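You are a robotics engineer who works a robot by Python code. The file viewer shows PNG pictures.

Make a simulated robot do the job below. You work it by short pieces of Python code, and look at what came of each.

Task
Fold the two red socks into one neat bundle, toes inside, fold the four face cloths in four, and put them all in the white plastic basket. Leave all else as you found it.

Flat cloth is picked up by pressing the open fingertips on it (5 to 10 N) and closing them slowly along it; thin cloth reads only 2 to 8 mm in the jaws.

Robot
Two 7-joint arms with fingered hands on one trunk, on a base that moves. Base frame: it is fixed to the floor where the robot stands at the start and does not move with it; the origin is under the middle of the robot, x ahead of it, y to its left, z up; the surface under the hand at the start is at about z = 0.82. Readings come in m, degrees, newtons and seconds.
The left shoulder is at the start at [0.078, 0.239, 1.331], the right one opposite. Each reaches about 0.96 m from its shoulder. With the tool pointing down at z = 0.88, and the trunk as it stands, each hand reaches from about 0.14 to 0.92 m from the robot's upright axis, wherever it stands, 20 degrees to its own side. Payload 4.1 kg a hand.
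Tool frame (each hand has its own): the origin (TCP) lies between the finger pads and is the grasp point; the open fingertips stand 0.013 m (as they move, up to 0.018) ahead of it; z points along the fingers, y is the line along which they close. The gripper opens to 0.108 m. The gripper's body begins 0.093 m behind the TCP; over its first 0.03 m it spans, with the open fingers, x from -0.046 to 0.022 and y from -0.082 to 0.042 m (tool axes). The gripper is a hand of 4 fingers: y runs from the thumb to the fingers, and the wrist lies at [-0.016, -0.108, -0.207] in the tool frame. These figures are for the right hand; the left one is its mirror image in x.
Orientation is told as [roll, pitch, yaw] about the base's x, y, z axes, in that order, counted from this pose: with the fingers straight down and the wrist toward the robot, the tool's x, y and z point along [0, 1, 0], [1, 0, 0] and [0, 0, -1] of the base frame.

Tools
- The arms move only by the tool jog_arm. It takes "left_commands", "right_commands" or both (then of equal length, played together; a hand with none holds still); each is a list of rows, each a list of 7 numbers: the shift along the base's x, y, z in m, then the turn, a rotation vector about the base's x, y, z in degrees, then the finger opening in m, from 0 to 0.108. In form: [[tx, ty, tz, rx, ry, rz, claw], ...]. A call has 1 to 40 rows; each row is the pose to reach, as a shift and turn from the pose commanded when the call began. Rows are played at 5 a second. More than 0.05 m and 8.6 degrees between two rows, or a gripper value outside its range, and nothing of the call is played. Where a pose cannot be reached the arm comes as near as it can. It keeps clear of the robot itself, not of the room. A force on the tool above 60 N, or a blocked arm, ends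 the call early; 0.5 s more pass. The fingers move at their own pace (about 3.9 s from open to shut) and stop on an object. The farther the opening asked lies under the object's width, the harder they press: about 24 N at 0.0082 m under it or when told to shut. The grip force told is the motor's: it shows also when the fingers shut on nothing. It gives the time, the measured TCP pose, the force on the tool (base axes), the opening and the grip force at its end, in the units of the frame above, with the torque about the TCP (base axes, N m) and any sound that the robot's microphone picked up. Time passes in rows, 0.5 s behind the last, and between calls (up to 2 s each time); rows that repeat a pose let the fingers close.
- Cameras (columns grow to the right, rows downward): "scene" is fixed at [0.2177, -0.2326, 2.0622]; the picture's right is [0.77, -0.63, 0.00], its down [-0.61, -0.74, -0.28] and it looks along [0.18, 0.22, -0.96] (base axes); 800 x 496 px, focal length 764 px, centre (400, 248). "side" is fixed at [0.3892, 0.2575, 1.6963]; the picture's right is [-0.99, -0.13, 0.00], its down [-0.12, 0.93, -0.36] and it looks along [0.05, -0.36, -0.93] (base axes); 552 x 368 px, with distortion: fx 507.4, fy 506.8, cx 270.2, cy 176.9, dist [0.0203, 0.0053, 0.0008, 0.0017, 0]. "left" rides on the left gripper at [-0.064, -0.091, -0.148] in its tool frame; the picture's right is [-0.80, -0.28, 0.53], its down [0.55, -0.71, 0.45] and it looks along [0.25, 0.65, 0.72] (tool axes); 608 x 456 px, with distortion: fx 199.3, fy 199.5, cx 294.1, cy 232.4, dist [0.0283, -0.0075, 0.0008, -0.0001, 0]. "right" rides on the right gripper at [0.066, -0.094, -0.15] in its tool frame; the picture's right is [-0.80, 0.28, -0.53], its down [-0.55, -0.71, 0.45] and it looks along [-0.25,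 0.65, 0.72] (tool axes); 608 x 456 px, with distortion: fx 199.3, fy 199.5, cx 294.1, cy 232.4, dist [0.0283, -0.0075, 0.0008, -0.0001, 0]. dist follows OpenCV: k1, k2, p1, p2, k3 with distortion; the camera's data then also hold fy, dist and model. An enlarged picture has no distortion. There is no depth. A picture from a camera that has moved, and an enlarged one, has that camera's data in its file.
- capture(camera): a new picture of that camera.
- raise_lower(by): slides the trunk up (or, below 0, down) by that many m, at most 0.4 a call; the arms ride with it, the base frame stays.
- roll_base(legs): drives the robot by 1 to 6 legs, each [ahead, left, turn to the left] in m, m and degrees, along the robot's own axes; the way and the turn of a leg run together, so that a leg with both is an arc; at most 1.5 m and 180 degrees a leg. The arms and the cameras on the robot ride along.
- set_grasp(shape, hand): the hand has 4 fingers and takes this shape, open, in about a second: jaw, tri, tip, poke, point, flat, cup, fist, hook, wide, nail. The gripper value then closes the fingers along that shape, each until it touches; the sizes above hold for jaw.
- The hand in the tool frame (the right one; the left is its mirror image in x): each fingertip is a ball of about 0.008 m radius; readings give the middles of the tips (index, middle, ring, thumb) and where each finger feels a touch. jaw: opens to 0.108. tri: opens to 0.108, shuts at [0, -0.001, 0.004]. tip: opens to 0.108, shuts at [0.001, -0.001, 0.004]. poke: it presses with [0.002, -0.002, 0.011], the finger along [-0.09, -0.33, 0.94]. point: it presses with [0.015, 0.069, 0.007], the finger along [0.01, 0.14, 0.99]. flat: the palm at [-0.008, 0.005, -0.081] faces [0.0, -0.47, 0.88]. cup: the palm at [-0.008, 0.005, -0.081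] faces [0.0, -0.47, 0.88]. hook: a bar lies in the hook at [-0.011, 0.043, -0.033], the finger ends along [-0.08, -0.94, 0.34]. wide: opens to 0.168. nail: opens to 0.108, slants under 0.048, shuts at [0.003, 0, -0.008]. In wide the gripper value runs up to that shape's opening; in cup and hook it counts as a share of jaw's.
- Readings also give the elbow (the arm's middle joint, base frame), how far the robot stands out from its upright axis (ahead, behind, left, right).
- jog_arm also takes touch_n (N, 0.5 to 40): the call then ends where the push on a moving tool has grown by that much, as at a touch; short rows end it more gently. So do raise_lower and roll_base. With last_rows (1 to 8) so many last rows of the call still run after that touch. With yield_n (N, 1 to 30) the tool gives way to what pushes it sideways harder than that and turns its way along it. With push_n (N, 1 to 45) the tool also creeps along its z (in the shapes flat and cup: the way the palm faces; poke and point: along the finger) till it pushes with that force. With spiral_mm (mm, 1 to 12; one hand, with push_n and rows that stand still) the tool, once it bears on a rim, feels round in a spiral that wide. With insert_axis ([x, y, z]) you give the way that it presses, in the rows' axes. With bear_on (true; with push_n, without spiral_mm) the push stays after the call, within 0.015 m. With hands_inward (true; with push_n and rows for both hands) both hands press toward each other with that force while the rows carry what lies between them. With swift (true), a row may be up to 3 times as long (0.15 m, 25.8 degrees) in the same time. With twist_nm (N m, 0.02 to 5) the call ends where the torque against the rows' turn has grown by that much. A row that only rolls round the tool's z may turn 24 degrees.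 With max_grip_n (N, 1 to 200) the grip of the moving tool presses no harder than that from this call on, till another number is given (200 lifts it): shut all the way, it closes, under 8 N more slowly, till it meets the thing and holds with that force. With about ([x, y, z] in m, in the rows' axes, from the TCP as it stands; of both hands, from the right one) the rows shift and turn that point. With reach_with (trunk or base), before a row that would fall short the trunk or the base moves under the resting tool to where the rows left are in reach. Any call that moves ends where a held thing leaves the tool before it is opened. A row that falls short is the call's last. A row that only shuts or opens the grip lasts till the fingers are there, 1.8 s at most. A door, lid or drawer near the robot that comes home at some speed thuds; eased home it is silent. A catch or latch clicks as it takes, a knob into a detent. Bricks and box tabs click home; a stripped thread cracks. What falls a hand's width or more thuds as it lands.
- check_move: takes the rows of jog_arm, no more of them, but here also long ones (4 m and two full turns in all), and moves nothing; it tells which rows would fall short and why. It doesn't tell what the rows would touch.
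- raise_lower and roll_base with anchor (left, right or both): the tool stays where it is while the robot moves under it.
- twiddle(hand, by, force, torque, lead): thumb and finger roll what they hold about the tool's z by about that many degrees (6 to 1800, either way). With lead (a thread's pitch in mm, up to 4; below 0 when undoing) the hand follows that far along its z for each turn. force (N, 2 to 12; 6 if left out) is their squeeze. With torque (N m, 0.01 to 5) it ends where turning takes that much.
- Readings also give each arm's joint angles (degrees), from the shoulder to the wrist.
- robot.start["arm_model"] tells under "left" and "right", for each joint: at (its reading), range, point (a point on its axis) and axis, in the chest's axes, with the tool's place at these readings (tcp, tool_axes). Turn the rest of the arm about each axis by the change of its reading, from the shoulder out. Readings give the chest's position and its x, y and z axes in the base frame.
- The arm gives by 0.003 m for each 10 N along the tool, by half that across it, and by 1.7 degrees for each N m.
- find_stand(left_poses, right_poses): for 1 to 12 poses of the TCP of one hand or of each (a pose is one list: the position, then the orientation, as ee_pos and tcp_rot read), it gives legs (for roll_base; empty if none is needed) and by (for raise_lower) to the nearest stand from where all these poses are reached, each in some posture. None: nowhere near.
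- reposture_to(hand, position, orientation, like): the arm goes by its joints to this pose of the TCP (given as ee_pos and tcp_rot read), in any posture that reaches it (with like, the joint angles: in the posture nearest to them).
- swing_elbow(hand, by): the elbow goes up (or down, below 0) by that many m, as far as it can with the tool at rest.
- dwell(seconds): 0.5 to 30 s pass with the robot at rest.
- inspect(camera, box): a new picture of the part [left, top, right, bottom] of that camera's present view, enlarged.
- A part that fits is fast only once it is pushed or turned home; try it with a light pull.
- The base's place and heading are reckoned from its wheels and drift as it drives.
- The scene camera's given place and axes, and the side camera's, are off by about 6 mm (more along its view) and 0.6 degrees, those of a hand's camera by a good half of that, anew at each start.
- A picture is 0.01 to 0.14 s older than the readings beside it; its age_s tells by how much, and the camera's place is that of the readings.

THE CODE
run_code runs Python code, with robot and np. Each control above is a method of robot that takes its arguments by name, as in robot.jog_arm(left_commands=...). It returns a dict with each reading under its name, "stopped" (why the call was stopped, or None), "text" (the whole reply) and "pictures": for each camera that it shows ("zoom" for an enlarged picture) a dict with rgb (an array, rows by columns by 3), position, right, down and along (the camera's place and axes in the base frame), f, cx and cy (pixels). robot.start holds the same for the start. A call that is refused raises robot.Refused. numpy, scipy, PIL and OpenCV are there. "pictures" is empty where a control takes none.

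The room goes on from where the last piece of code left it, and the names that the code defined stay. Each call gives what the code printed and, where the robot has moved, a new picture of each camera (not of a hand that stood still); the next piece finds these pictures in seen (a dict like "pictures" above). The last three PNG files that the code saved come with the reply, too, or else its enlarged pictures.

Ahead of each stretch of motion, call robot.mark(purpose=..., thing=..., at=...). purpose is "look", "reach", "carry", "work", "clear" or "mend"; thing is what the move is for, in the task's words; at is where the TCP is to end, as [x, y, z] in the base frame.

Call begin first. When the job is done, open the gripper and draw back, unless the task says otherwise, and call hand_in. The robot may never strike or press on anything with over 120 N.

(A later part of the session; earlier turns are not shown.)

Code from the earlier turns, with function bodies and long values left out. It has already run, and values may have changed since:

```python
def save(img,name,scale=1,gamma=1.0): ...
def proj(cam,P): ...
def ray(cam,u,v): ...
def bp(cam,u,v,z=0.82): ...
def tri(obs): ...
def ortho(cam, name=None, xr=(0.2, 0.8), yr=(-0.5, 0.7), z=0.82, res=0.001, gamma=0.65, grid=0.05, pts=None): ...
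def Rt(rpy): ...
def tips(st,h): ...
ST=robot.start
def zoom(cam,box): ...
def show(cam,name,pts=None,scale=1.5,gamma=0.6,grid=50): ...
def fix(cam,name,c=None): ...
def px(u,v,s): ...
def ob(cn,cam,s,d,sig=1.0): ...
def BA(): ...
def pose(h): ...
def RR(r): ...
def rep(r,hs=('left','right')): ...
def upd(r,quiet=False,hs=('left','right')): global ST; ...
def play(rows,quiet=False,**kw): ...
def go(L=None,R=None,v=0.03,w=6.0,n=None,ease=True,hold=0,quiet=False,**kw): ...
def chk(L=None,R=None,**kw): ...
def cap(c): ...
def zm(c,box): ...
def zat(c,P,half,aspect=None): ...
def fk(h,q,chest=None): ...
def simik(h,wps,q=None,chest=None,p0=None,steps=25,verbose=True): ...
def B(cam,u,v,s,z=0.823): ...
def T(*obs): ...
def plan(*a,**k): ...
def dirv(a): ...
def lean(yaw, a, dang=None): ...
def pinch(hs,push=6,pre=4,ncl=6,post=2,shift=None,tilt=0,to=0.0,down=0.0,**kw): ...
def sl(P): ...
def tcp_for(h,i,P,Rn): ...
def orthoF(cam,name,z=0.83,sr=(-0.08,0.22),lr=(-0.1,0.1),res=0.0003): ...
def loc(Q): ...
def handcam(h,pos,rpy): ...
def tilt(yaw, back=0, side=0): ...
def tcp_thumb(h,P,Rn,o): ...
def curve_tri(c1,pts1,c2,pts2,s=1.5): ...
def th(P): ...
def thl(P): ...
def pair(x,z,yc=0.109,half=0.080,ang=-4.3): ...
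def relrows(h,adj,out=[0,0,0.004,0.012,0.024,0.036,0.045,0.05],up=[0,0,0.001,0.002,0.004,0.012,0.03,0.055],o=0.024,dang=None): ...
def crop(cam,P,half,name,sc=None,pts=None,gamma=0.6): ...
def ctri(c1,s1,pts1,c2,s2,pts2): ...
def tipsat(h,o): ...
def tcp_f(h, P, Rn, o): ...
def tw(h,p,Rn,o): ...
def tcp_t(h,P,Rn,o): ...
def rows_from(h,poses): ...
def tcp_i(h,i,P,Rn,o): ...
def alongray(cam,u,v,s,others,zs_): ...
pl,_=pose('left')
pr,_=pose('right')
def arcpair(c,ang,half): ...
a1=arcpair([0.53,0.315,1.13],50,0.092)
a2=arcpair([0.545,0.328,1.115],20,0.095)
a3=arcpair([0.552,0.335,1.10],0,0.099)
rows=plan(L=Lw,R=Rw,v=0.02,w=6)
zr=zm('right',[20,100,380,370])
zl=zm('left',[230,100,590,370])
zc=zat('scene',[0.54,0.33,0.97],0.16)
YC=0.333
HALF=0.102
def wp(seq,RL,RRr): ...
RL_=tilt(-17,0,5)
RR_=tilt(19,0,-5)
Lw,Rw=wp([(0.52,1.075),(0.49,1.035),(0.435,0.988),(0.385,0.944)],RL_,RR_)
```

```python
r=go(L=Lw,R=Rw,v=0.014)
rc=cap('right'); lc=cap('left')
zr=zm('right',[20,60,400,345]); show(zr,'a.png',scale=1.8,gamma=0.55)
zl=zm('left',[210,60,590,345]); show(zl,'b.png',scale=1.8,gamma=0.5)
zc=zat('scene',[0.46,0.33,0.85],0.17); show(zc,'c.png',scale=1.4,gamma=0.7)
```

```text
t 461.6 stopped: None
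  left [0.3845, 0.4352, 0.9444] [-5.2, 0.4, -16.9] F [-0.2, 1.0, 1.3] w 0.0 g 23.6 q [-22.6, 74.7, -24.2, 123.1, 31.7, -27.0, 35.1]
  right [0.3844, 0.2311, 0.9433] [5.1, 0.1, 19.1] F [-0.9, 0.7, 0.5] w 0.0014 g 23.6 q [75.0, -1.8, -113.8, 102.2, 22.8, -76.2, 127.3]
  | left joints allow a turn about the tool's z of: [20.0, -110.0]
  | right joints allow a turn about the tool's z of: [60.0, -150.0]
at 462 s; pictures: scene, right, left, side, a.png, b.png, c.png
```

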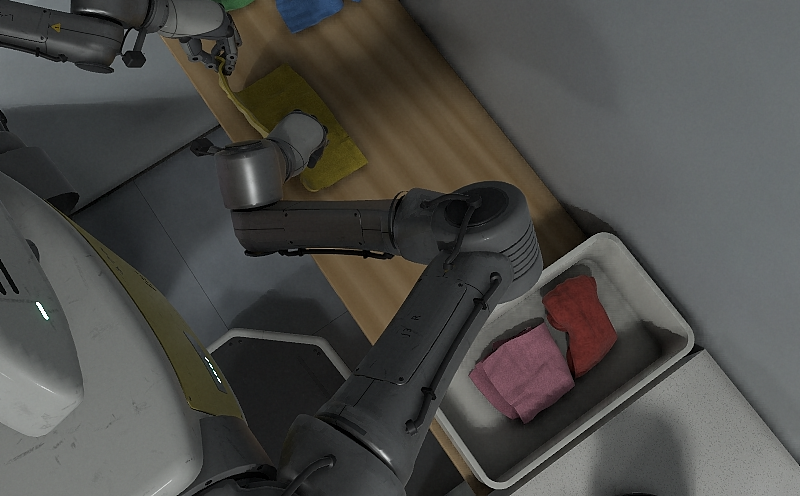

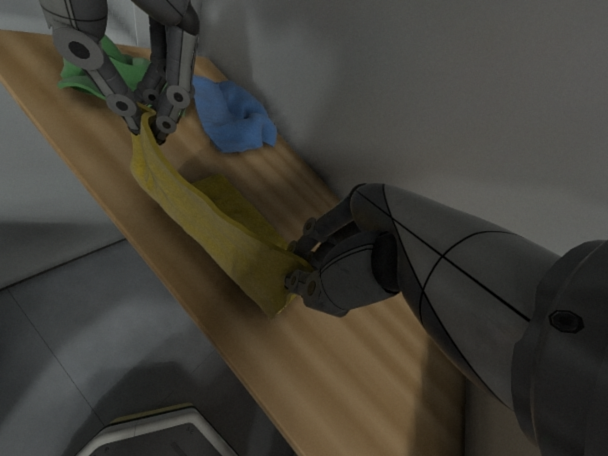

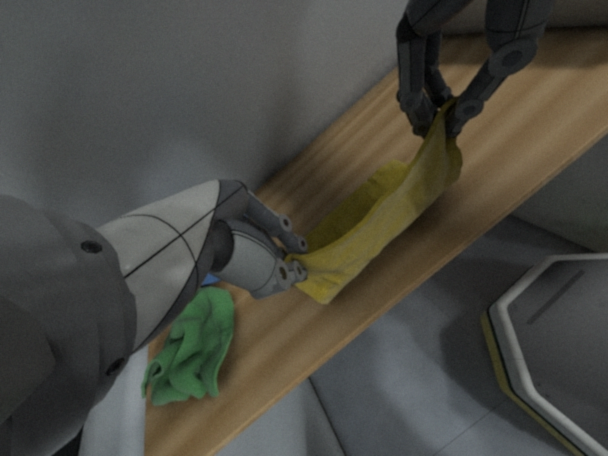

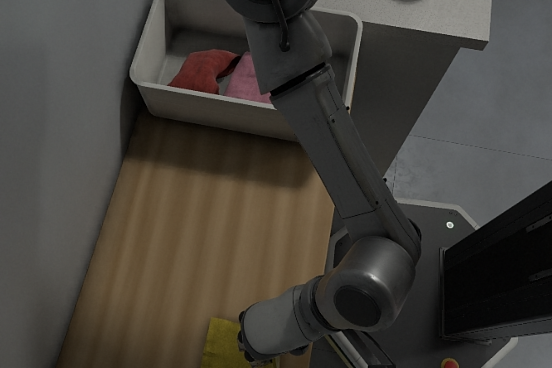

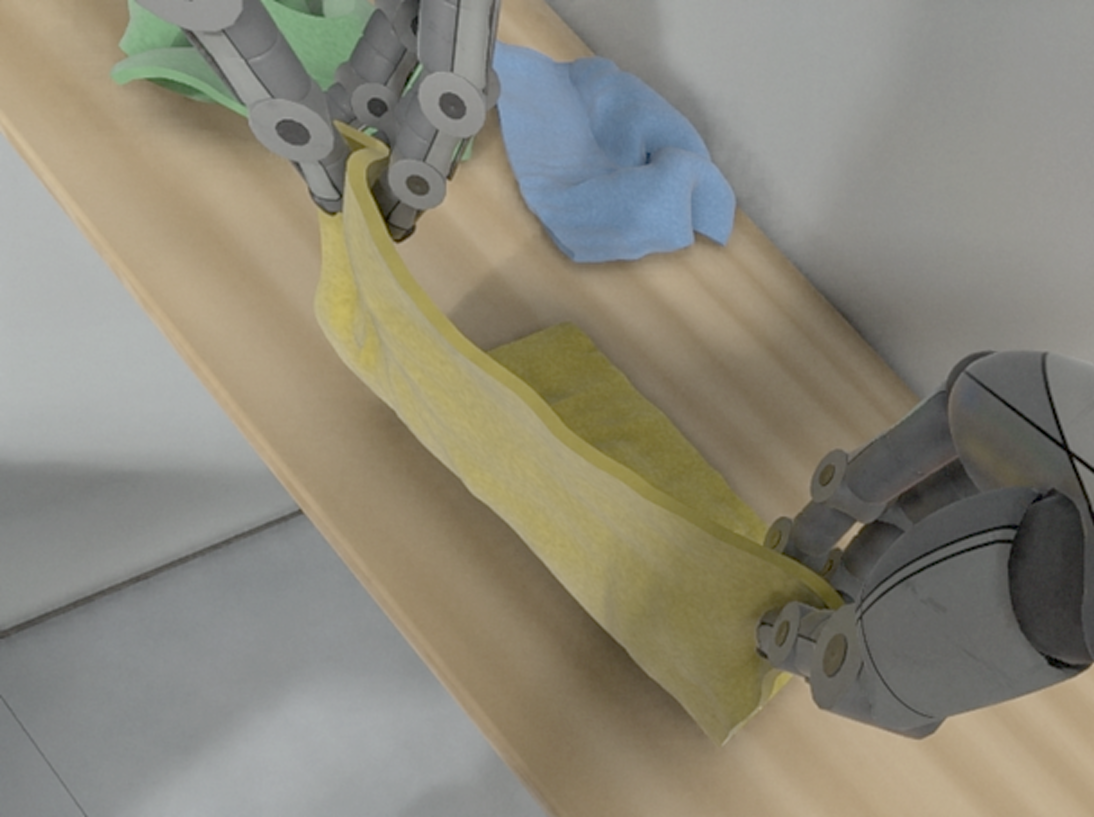

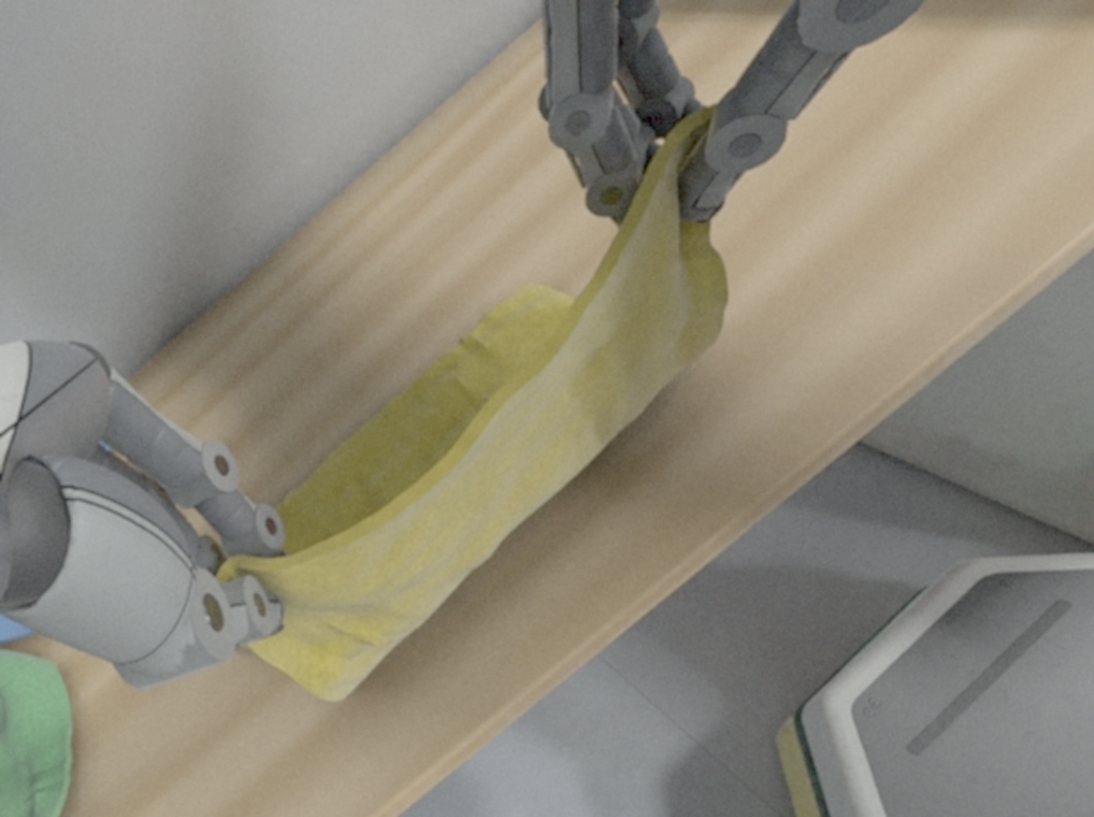

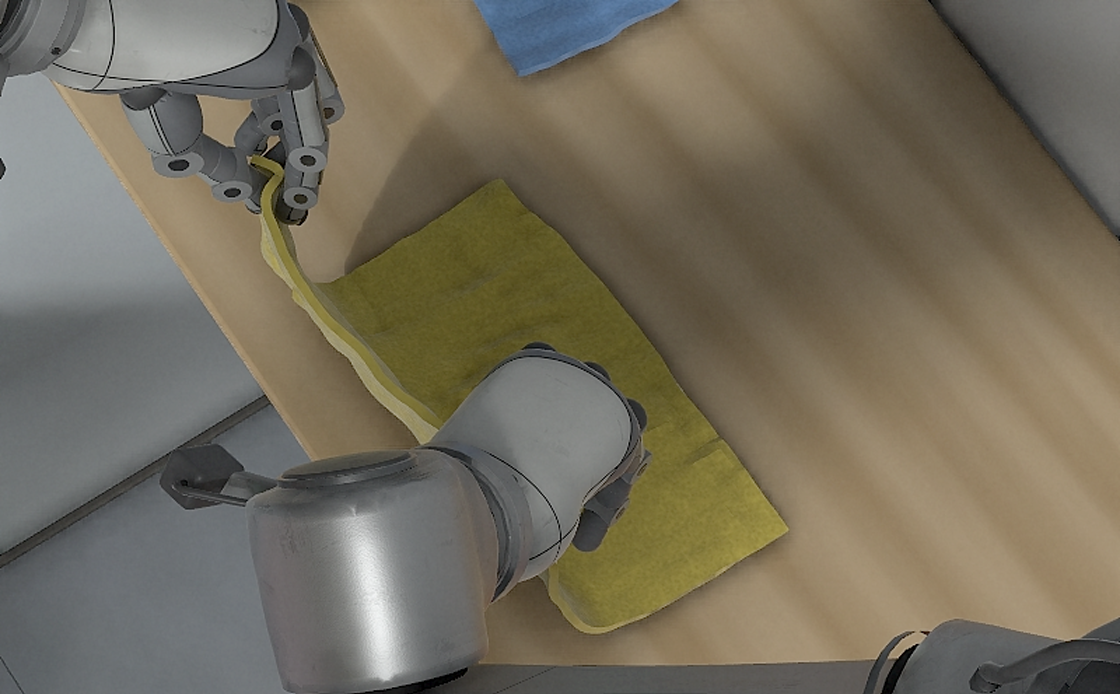

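```python
for uv in [(500,180),(555,232),(660,355),(788,530),(690,590),(600,632),(420,232),(335,282)]: print(uv,B(zc,*uv,1.4,0.824).round(4))
print('r cam',B(zr,572,323,1.8,0.824).round(4),'l cam',B(zl,535,286,1.8,0.824).round(4))
sd=zat('side',[0.48,0.23,0.83],0.06); show(sd,'a.png',scale=1.5)
pl,_=pose('left'); pr,_=pose('right')
P,e=T((zc,252,158,1.4),(zr,338,124,1.8)); print('L tip',(P-pl).round(4),e)
P,e=T((zc,278,172,1.4),(zr,385,150,1.8)); print('L bend',(P-pl).round(4),e)
E=ctri(zr,1.8,[(352,175),(372,235),(420,300),(500,375),(580,445)],zc,1.4,[(272,180),(270,205),(285,260),(320,312),(360,352),(400,395),(440,425)]); print((E-pl).round(3))
E=ctri(zl,1.8,[(700,112),(670,145),(630,220),(585,300)],zr,1.8,[(845,605),(815,578),(760,548),(680,510),(600,460)]); print((E-pr).round(3))
```

```text
(500, 180) [0.4974 0.437  0.824 ]
(555, 232) [0.5016 0.3958 0.824 ]
(660, 355) [0.5015 0.3081 0.824 ]
(788, 530) [0.4932 0.1939 0.824 ]
(690, 590) [0.4364 0.1992 0.824 ]
(600, 632) [0.389  0.2094 0.824 ]
(420, 232) [0.4482 0.4387 0.824 ]
(335, 282) [0.3982 0.4429 0.824 ]
r cam [0.5062 0.4363 0.824 ] l cam [0.491  0.1942 0.824 ]
L tip [0.0029 0.0094 0.0103] 4.8
L bend [ 0.0077 -0.0052  0.0121] 4.8
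(352, 175) [0.377 0.417 0.958] 0.1
(372, 235) [0.369 0.396 0.956] 0.2
(420, 300) [0.366 0.372 0.955] 0.1
(500, 375) [0.367 0.341 0.956] 0.3
(580, 445) [0.368 0.311 0.958] 0.1
[[-0.007 -0.018  0.013]
 [-0.016 -0.039  0.012]
 [-0.019 -0.063  0.011]
 [-0.018 -0.094  0.012]
 [-0.016 -0.124  0.013]]
(700, 112) [0.383 0.238 0.972] 0.0
(670, 145) [0.388 0.242 0.965] 0.0
(630, 220) [0.382 0.267 0.959] 0.1
(585, 300) [0.375 0.294 0.954] 0.0
[[-0.002  0.007  0.029]
 [ 0.003  0.011  0.021]
 [-0.003  0.036  0.015]
 [-0.009  0.063  0.011]]
at 462 s; pictures: a.png
```

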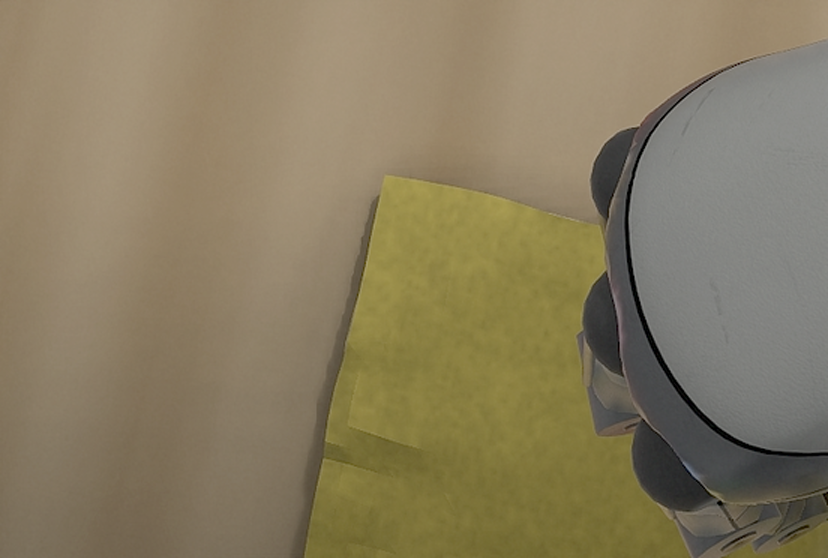

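```python
Lw=[];Rw=[]
for (x,z),yc,an in zip([(0.412,0.907),(0.443,0.877),(0.4675,0.847)],[0.325,0.318,0.3155],[-1,-2,-2.5]):
    a,b=pair(x,z,yc,0.103,an); Lw.append((a,tilt(-15,4,5),0)); Rw.append((b,tilt(16,4,-5),0))
r=go(L=Lw,R=Rw,v=0.011)
zr=zm('right',[20,60,400,345]); show(zr,'a.png',scale=1.8,gamma=0.55)
zl=zm('left',[210,60,590,345]); show(zl,'b.png',scale=1.8,gamma=0.5)
zc=zat('scene',[0.46,0.33,0.85],0.17); show(zc,'c.png',scale=1.4,gamma=0.7)
```

```text
t 465.7 stopped: None
  left [0.4715, 0.4179, 0.8469] [-4.9, 3.7, -15.3] F [1.1, -0.1, 0.7] w 0.0 g 24.4 q [-0.8, 60.3, -38.5, 103.3, 36.2, -32.4, 27.6]
  right [0.4634, 0.2129, 0.8476] [4.9, 3.9, 16.0] F [-1.8, -0.3, -0.2] w 0.0014 g 24.1 q [64.9, -1.0, -114.5, 80.5, 22.2, -60.1, 118.0]
  | left joints allow a turn about the tool's z of: [20.0, -120.0]
  | right joints allow a turn about the tool's z of: [50.0, -120.0]
at 466 s; pictures: scene, right, left, side, a.png, b.png, c.png
```

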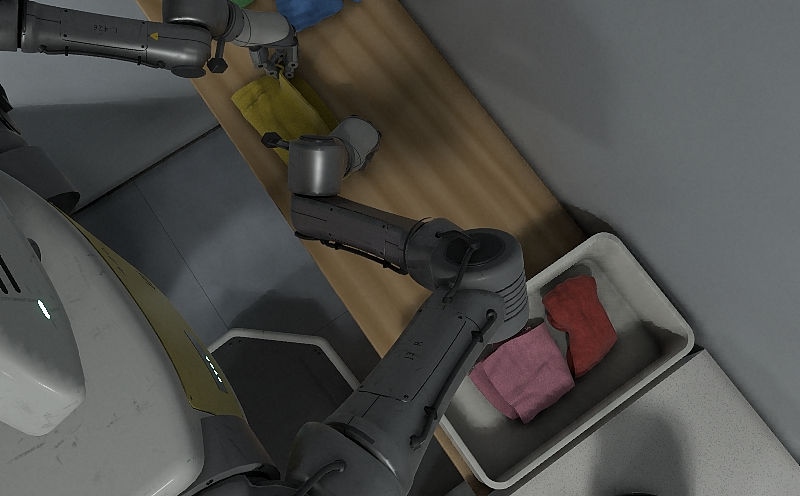

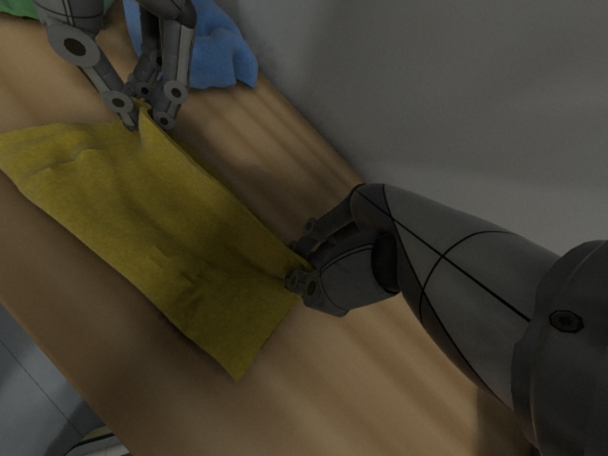

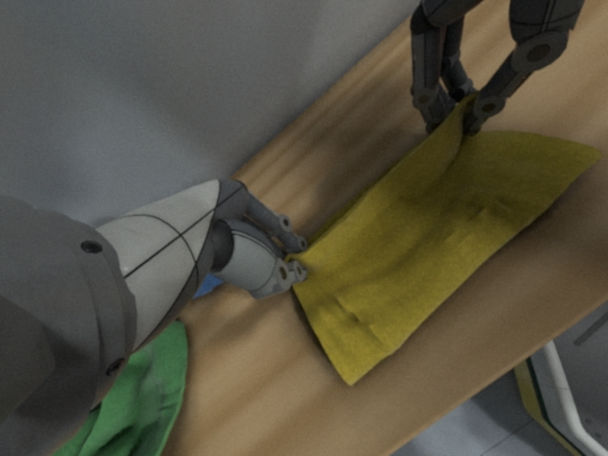

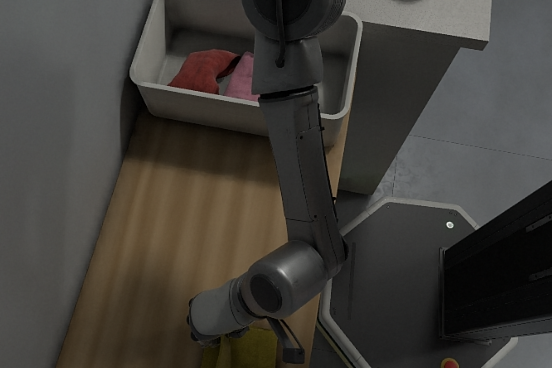

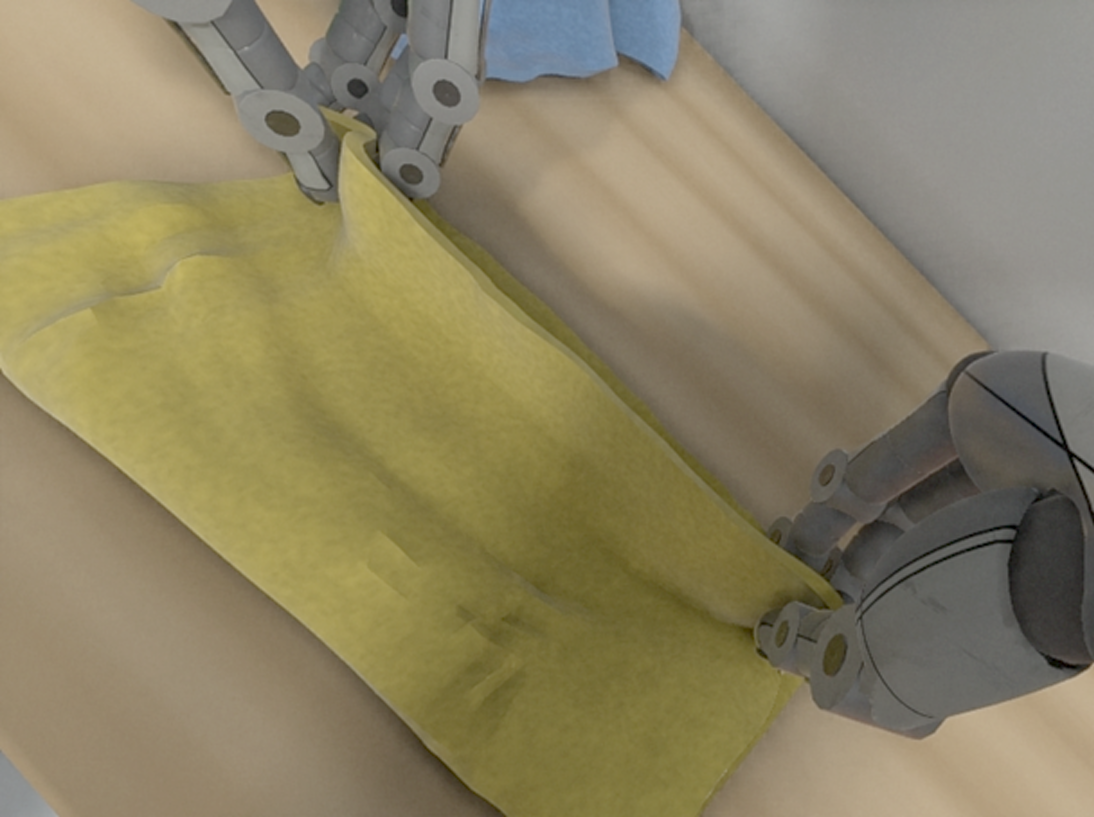

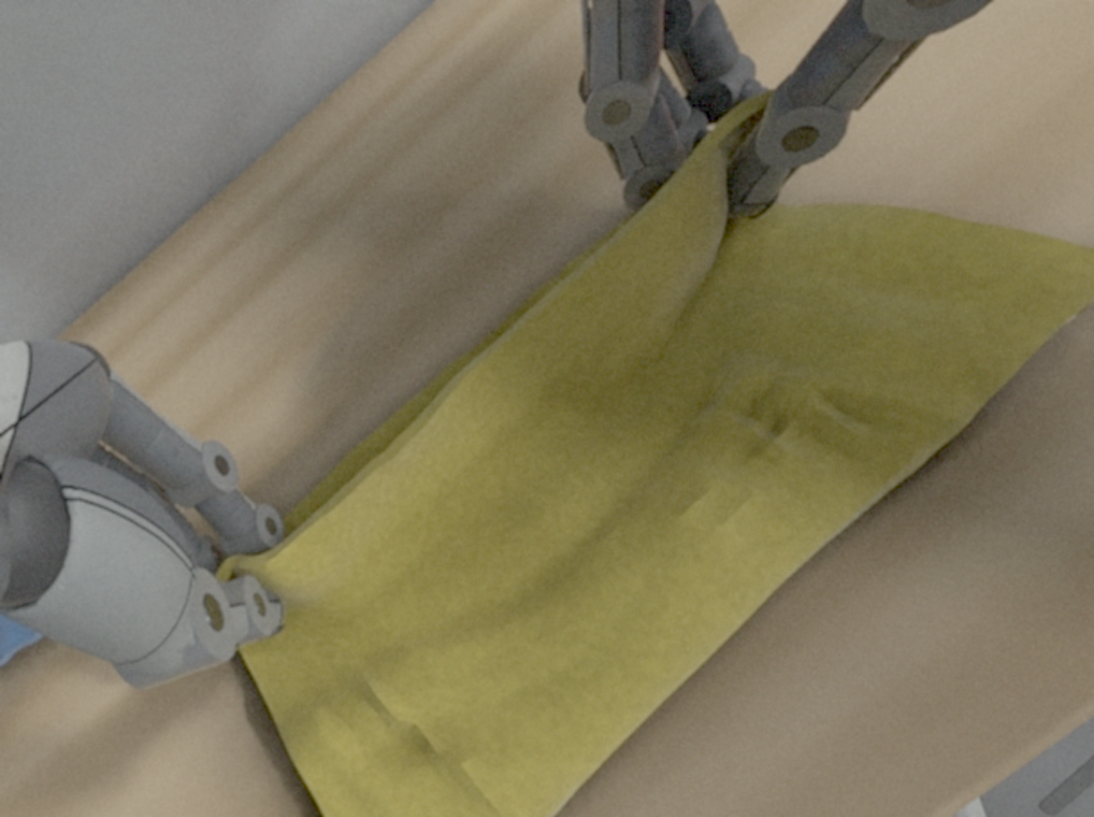

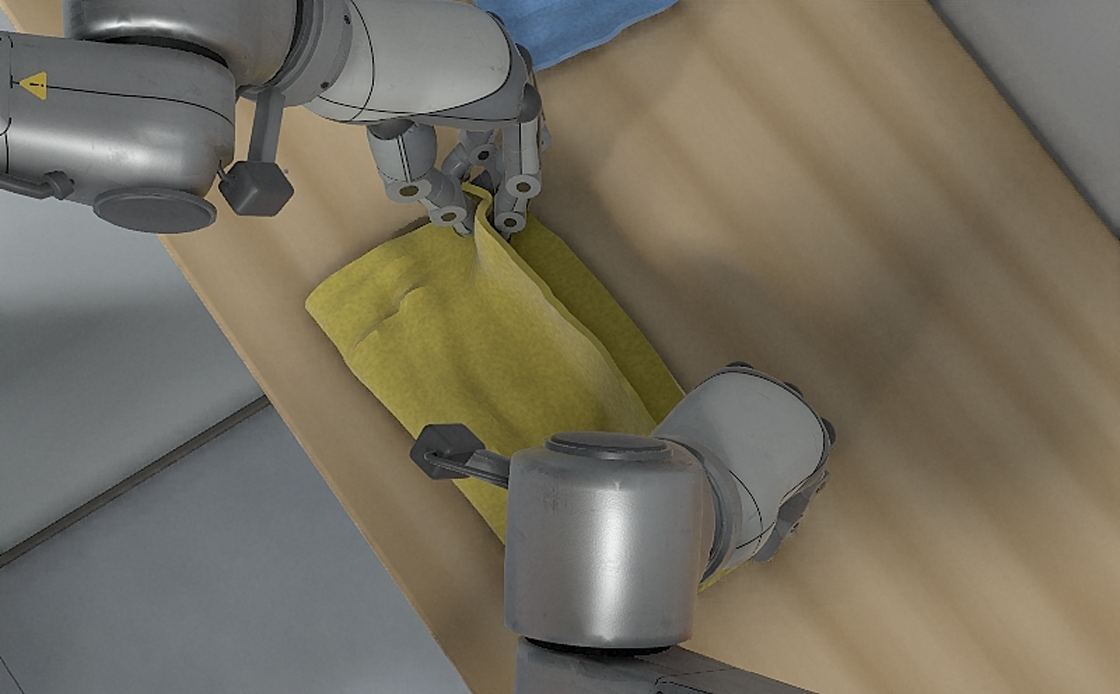

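```python
print(B(zc,305,300,1.4,0.828).round(4),B(zc,420,440,1.4,0.828).round(4),B(zc,500,540,1.4,0.828).round(4))
robot.mark(purpose='clear',thing='yellow face cloth',at=[0.515,0.213,0.90])
out=[0,0,0,0.004,0.012,0.024,0.036,0.045,0.05]; up=[0,0,0,0.001,0.002,0.004,0.012,0.03,0.055]
rows={h:relrows(h,[0,0,0],out,up,0.024,dang=0)[2:] for h in ('left','right')}
r=play(rows)
zc=zat('scene',[0.46,0.33,0.85],0.17); 
ortho(zc,'a.png',xr=(0.34,0.58),yr=(0.15,0.5),z=0.827,res=0.0004,grid=0.02)
ortho(cap('right'),'b.png',xr=(0.34,0.58),yr=(0.15,0.5),z=0.827,res=0.0004,grid=0.02)
ortho(cap('left'),'c.png',xr=(0.34,0.58),yr=(0.15,0.5),z=0.827,res=0.0004,grid=0.02)
```

```text
[0.3801 0.4421 0.828 ] [0.3801 0.3442 0.828 ] [0.3792 0.2768 0.828 ]
t 468.6 stopped: None
  left [0.5217, 0.418, 0.9015] [-4.8, 3.7, -15.3] F [-0.2, 0.5, 1.3] w 0.0266 g 0.0 q [6.9, 64.0, -38.9, 105.4, 43.4, -37.6, 27.8]
  right [0.5134, 0.2129, 0.9023] [4.9, 3.9, 15.9] F [-2.2, -1.4, -0.2] w 0.0227 g 0.0 q [72.2, 2.3, -110.8, 83.3, 28.9, -58.6, 114.2]
  | left joints allow a turn about the tool's z of: [20.0, -110.0]
  | right joints allow a turn about the tool's z of: [60.0, -110.0]
at 469 s; pictures: scene, right, left, side, a.png, b.png, c.png
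```

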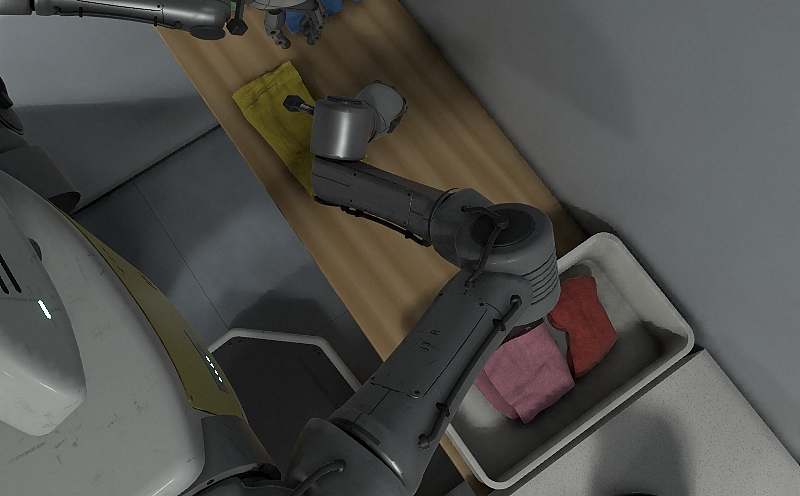

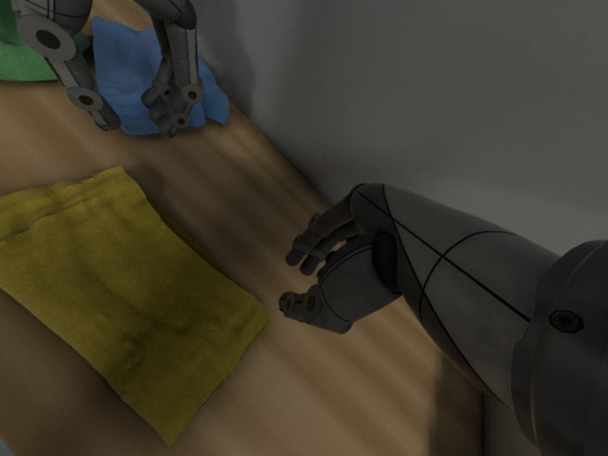

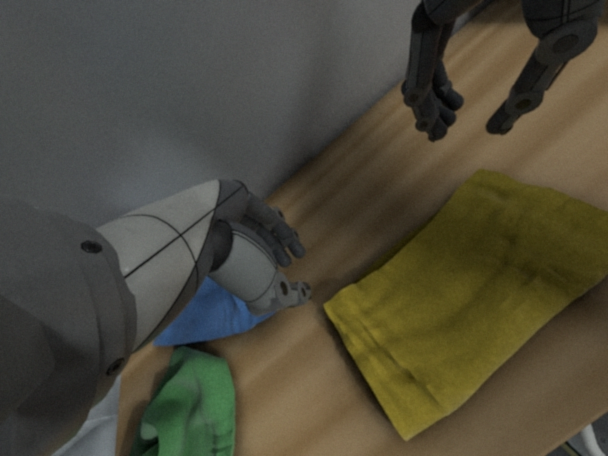

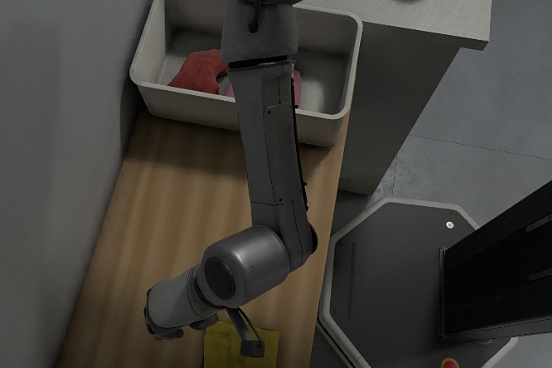

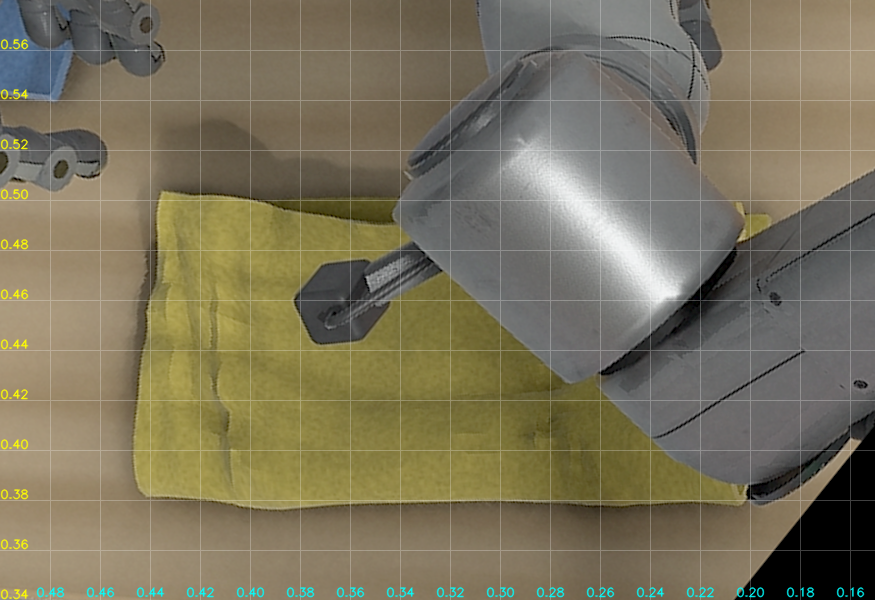

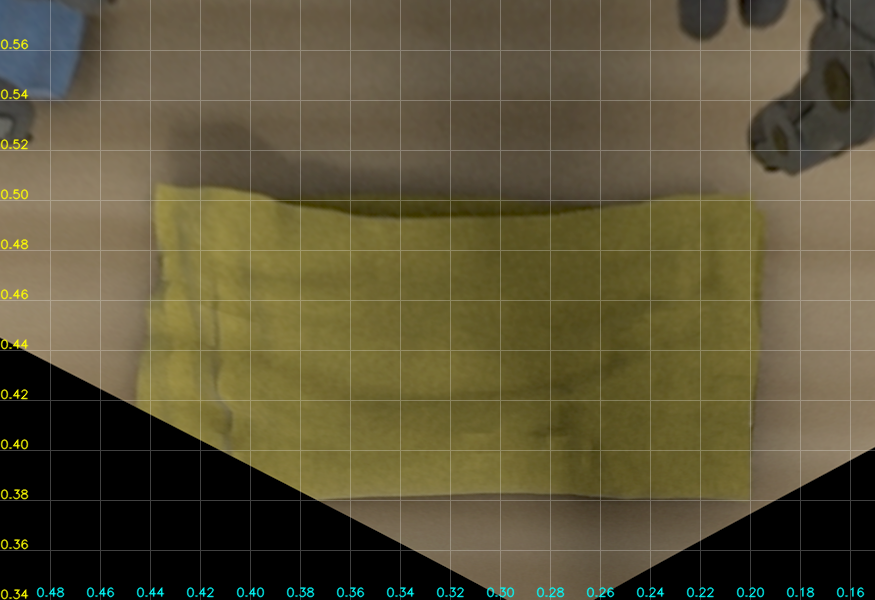

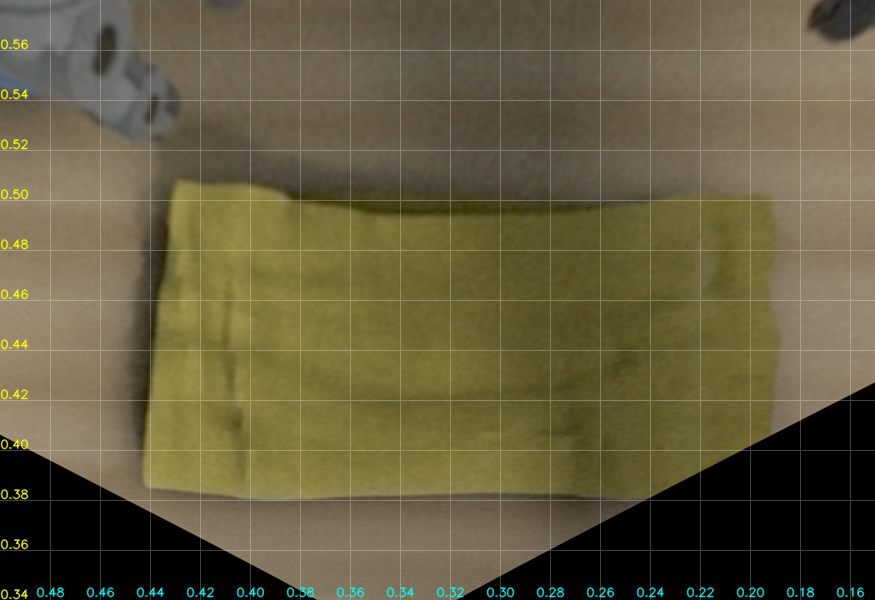

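```python
sc=cap('scene')
for uv in [(470,375),(545,321),(575,388),(523,423),(483,365),(497,345)]: print(uv,B(sc,*uv,1,0.835).round(3))
robot.mark(purpose='mend',thing='pink face cloth (layers slid apart; take it out to refold)',at=[0.455,-0.228,0.846])
Rw=[([0.51,0.12,0.97],tilt(14,3,-4),0.03),([0.495,-0.06,1.03],tilt(10,3,0),0.032),([0.47,-0.19,1.02],tilt(4,2,-2),0.032),([0.458,-0.226,0.94],tilt(0,-1,-3),0.032)]
pl,_=pose('left')
Lw=[([0.515,0.41,0.94],tilt(-14,3,18),0.026),([0.50,0.39,0.99],tilt(-10,0,40),0.026),([0.49,0.37,1.02],tilt(-6,0,58),0.026),([0.485,0.36,1.03],tilt(-5,0,64),0.026)]
chk(L=Lw,R=Rw,v=0.028); simik('right',[(w[0],w[1]) for w in Rw])
```

```text
(470, 375) [ 0.392 -0.196  0.835]
(545, 321) [ 0.543 -0.206  0.835]
(575, 388) [ 0.508 -0.316  0.835]
(523, 423) [ 0.408 -0.305  0.835]
(483, 365) [ 0.419 -0.197  0.835]
(497, 345) [ 0.457 -0.187  0.835]
21 rows
every row is in reach
left fingertips at the last pose, as now bent (base frame): [[0.505, 0.351, 1.037], [0.505, 0.359, 1.02], [0.506, 0.37, 1.006], [0.464, 0.36, 1.028]]
right fingertips at the last pose, as now bent (base frame): [[0.478, -0.218, 0.936], [0.478, -0.236, 0.936], [0.478, -0.254, 0.939], [0.437, -0.227, 0.937]]
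right [0.51 0.12 0.97] err 0.000 q [  77.   18. -110.  106.   27.  -66.  118.] elbow [ 0.462 -0.238  1.329] wrist [0.423 0.067 1.181]
right [ 0.495 -0.06   1.03 ] err 0.000 q [  79.   44. -115.  130.   21.  -70.  118.] elbow [ 0.438 -0.392  1.399] wrist [ 0.402 -0.093  1.242]
right [ 0.47 -0.19  1.02] err 0.000 q [  72.   63. -120.  135.    5.  -64.  119.] elbow [ 0.356 -0.508  1.407] wrist [ 0.371 -0.22   1.23 ]
right [ 0.458 -0.226  0.94 ] err 0.000 q [  59.   62. -121.  125.  -10.  -62.  127.] elbow [ 0.329 -0.522  1.346] wrist [ 0.346 -0.253  1.144]
at 469 s; pictures: scene, side
```

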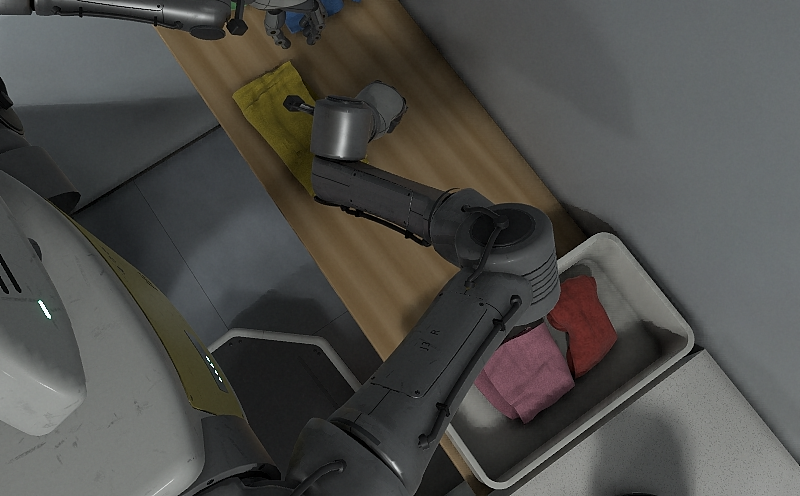

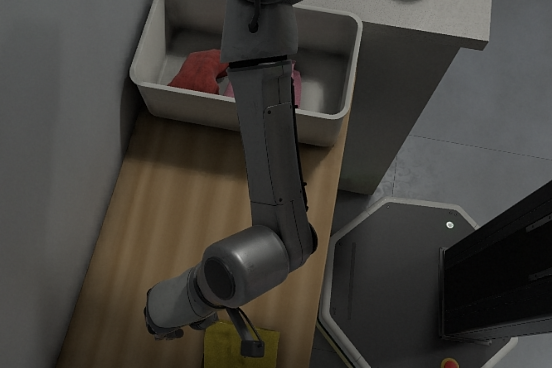

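```python
r=go(L=Lw,R=Rw,v=0.028)
print(ST['right_elbow'])
rc=cap('right'); zr=zat('right',[0.47,-0.25,0.835],0.11); show(zr,'a.png',scale=1.8,gamma=0.5)
ortho(zr,'b.png',xr=(0.34,0.68),yr=(-0.37,-0.14),z=0.836,res=0.0004,grid=0.02,gamma=0.5)
zs=zat('side',[0.5,-0.25,0.85],0.11); show(zs,'c.png',scale=2,gamma=0.6)
```

```text
t 473.4 stopped: None
  left [0.485, 0.3602, 1.0305] [-63.9, 0.2, -5.1] F [-0.6, 0.7, 1.2] w 0.0283 g 0.1 q [-4.6, 64.9, -11.8, 100.3, 132.6, -41.6, -8.8]
  right [0.4582, -0.2268, 0.9406] [2.9, -1.0, 0.1] F [-0.4, 0.0, -0.1] w 0.029 g 0.0 q [59.5, 62.5, -120.9, 126.0, -9.9, -63.2, 126.8]
  | left joints allow a turn about the tool's z of: [90.0, -200.0]
  | right joints allow a turn about the tool's z of: [80.0, -350.0]
[0.329, -0.525, 1.345]
at 473 s; pictures: scene, right, left, side, a.png, b.png, c.png
```

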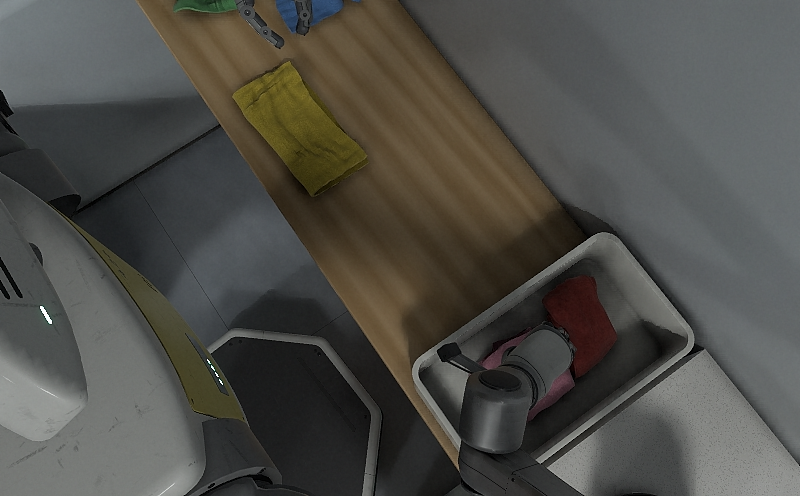

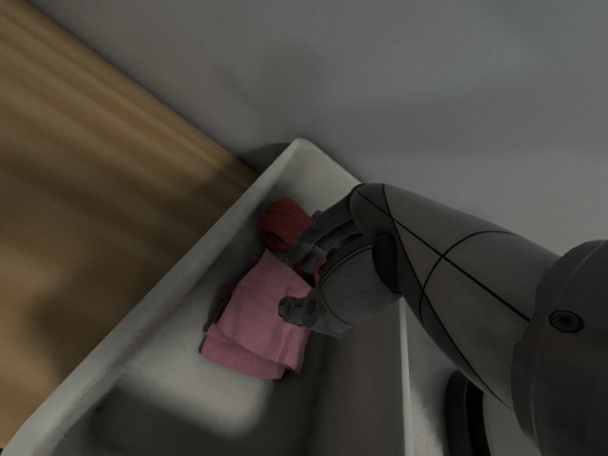

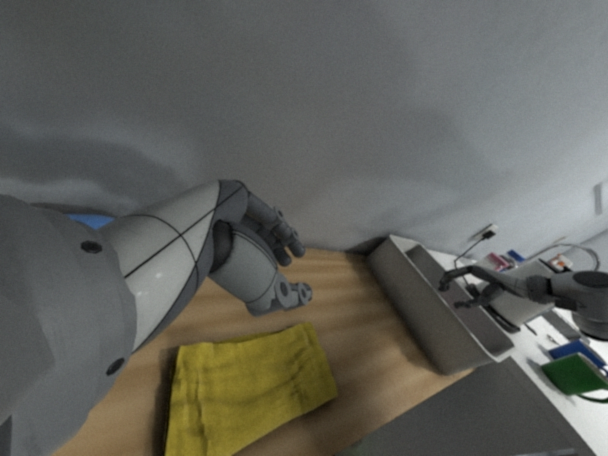

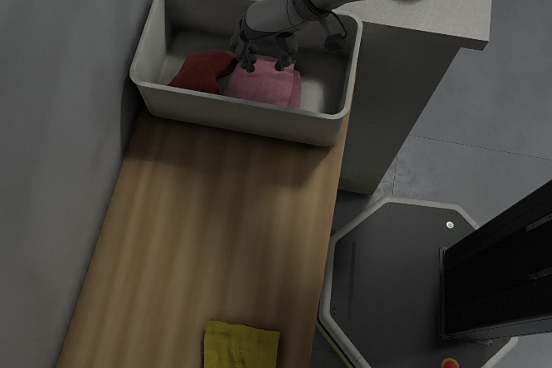

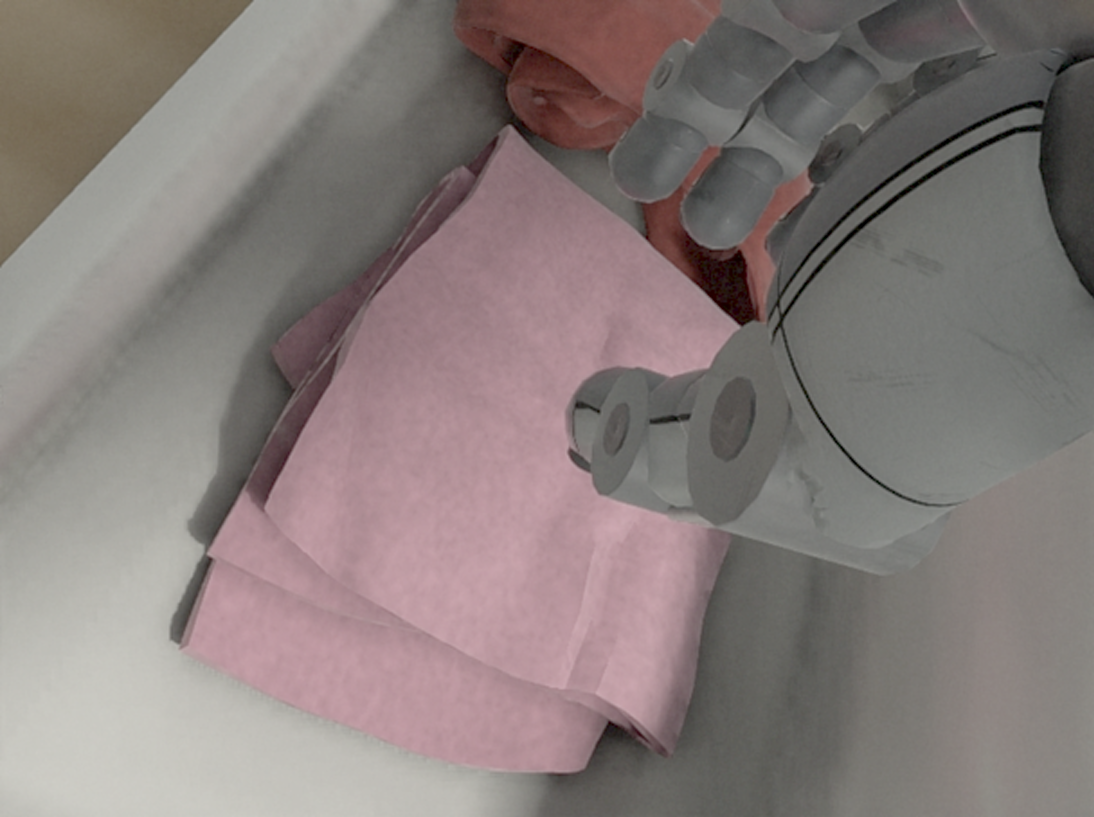

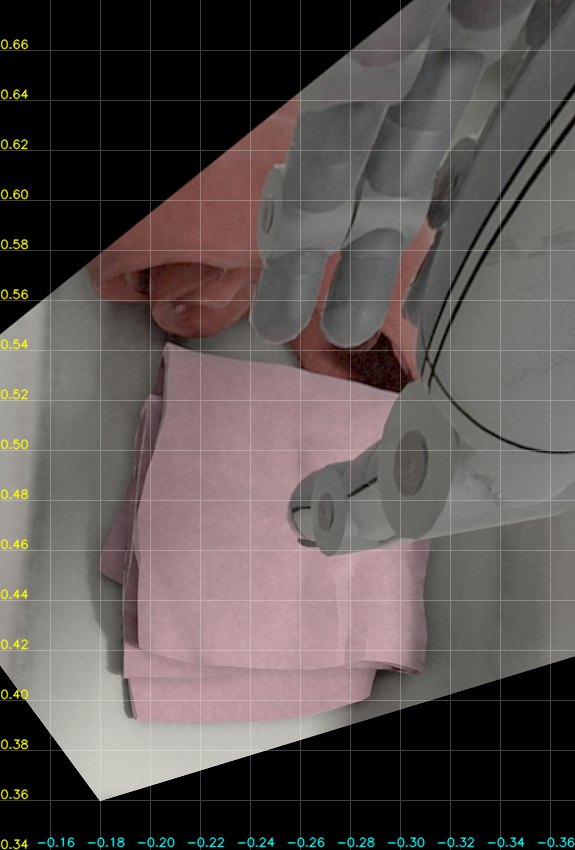

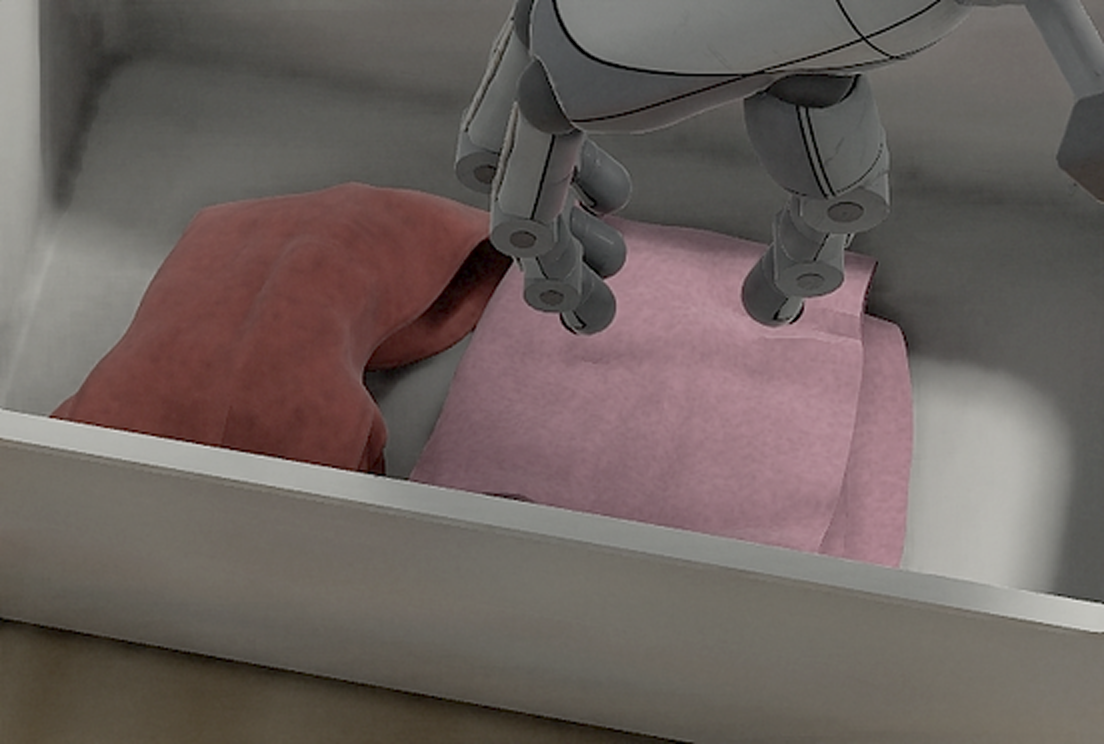

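```python
r=go(R=[([0.454,-0.220,0.875],tilt(0,-2,-2),0.032),([0.454,-0.219,0.846],tilt(0,-2,-2),0.032)],v=0.016)
if abs(ST['right_force'][2])<14:
    r=pinch(['right'],push=6,pre=2,ncl=7,post=3)
print(tips(ST,'right').round(4))
zr=zm('right',[130,180,400,383]); show(zr,'b.png',scale=1.8,gamma=0.5)
```

```text
t 475.5 stopped: None
  right [0.4542, -0.2189, 0.849] [1.9, -1.9, 0.1] F [0.2, -2.6, 8.7] w 0.0297 g 0.0 q [51.1, 53.2, -120.3, 111.1, -15.4, -61.5, 131.4]
  | right joints allow a turn about the tool's z of: [100.0, -50.0]
t 479.0 stopped: None
  right [0.4549, -0.218, 0.8498] [1.9, -2.1, 0.1] F [-1.0, -0.2, 7.8] w 0.0091 g 24.3 q [51.0, 53.2, -120.1, 111.2, -15.5, -61.7, 131.3]
  | left_mean force: [0.02, 0.29, 1.3]
  | right_mean force: [-1.09, -0.94, 6.2]
  | right joints allow a turn about the tool's z of: [100.0, -50.0]
[[ 0.4648 -0.2097  0.8469]
 [ 0.4695 -0.2267  0.8453]
 [ 0.4638 -0.2462  0.8482]
 [ 0.4467 -0.2166  0.848 ]]
at 479 s; pictures: scene, right, side, b.png
```

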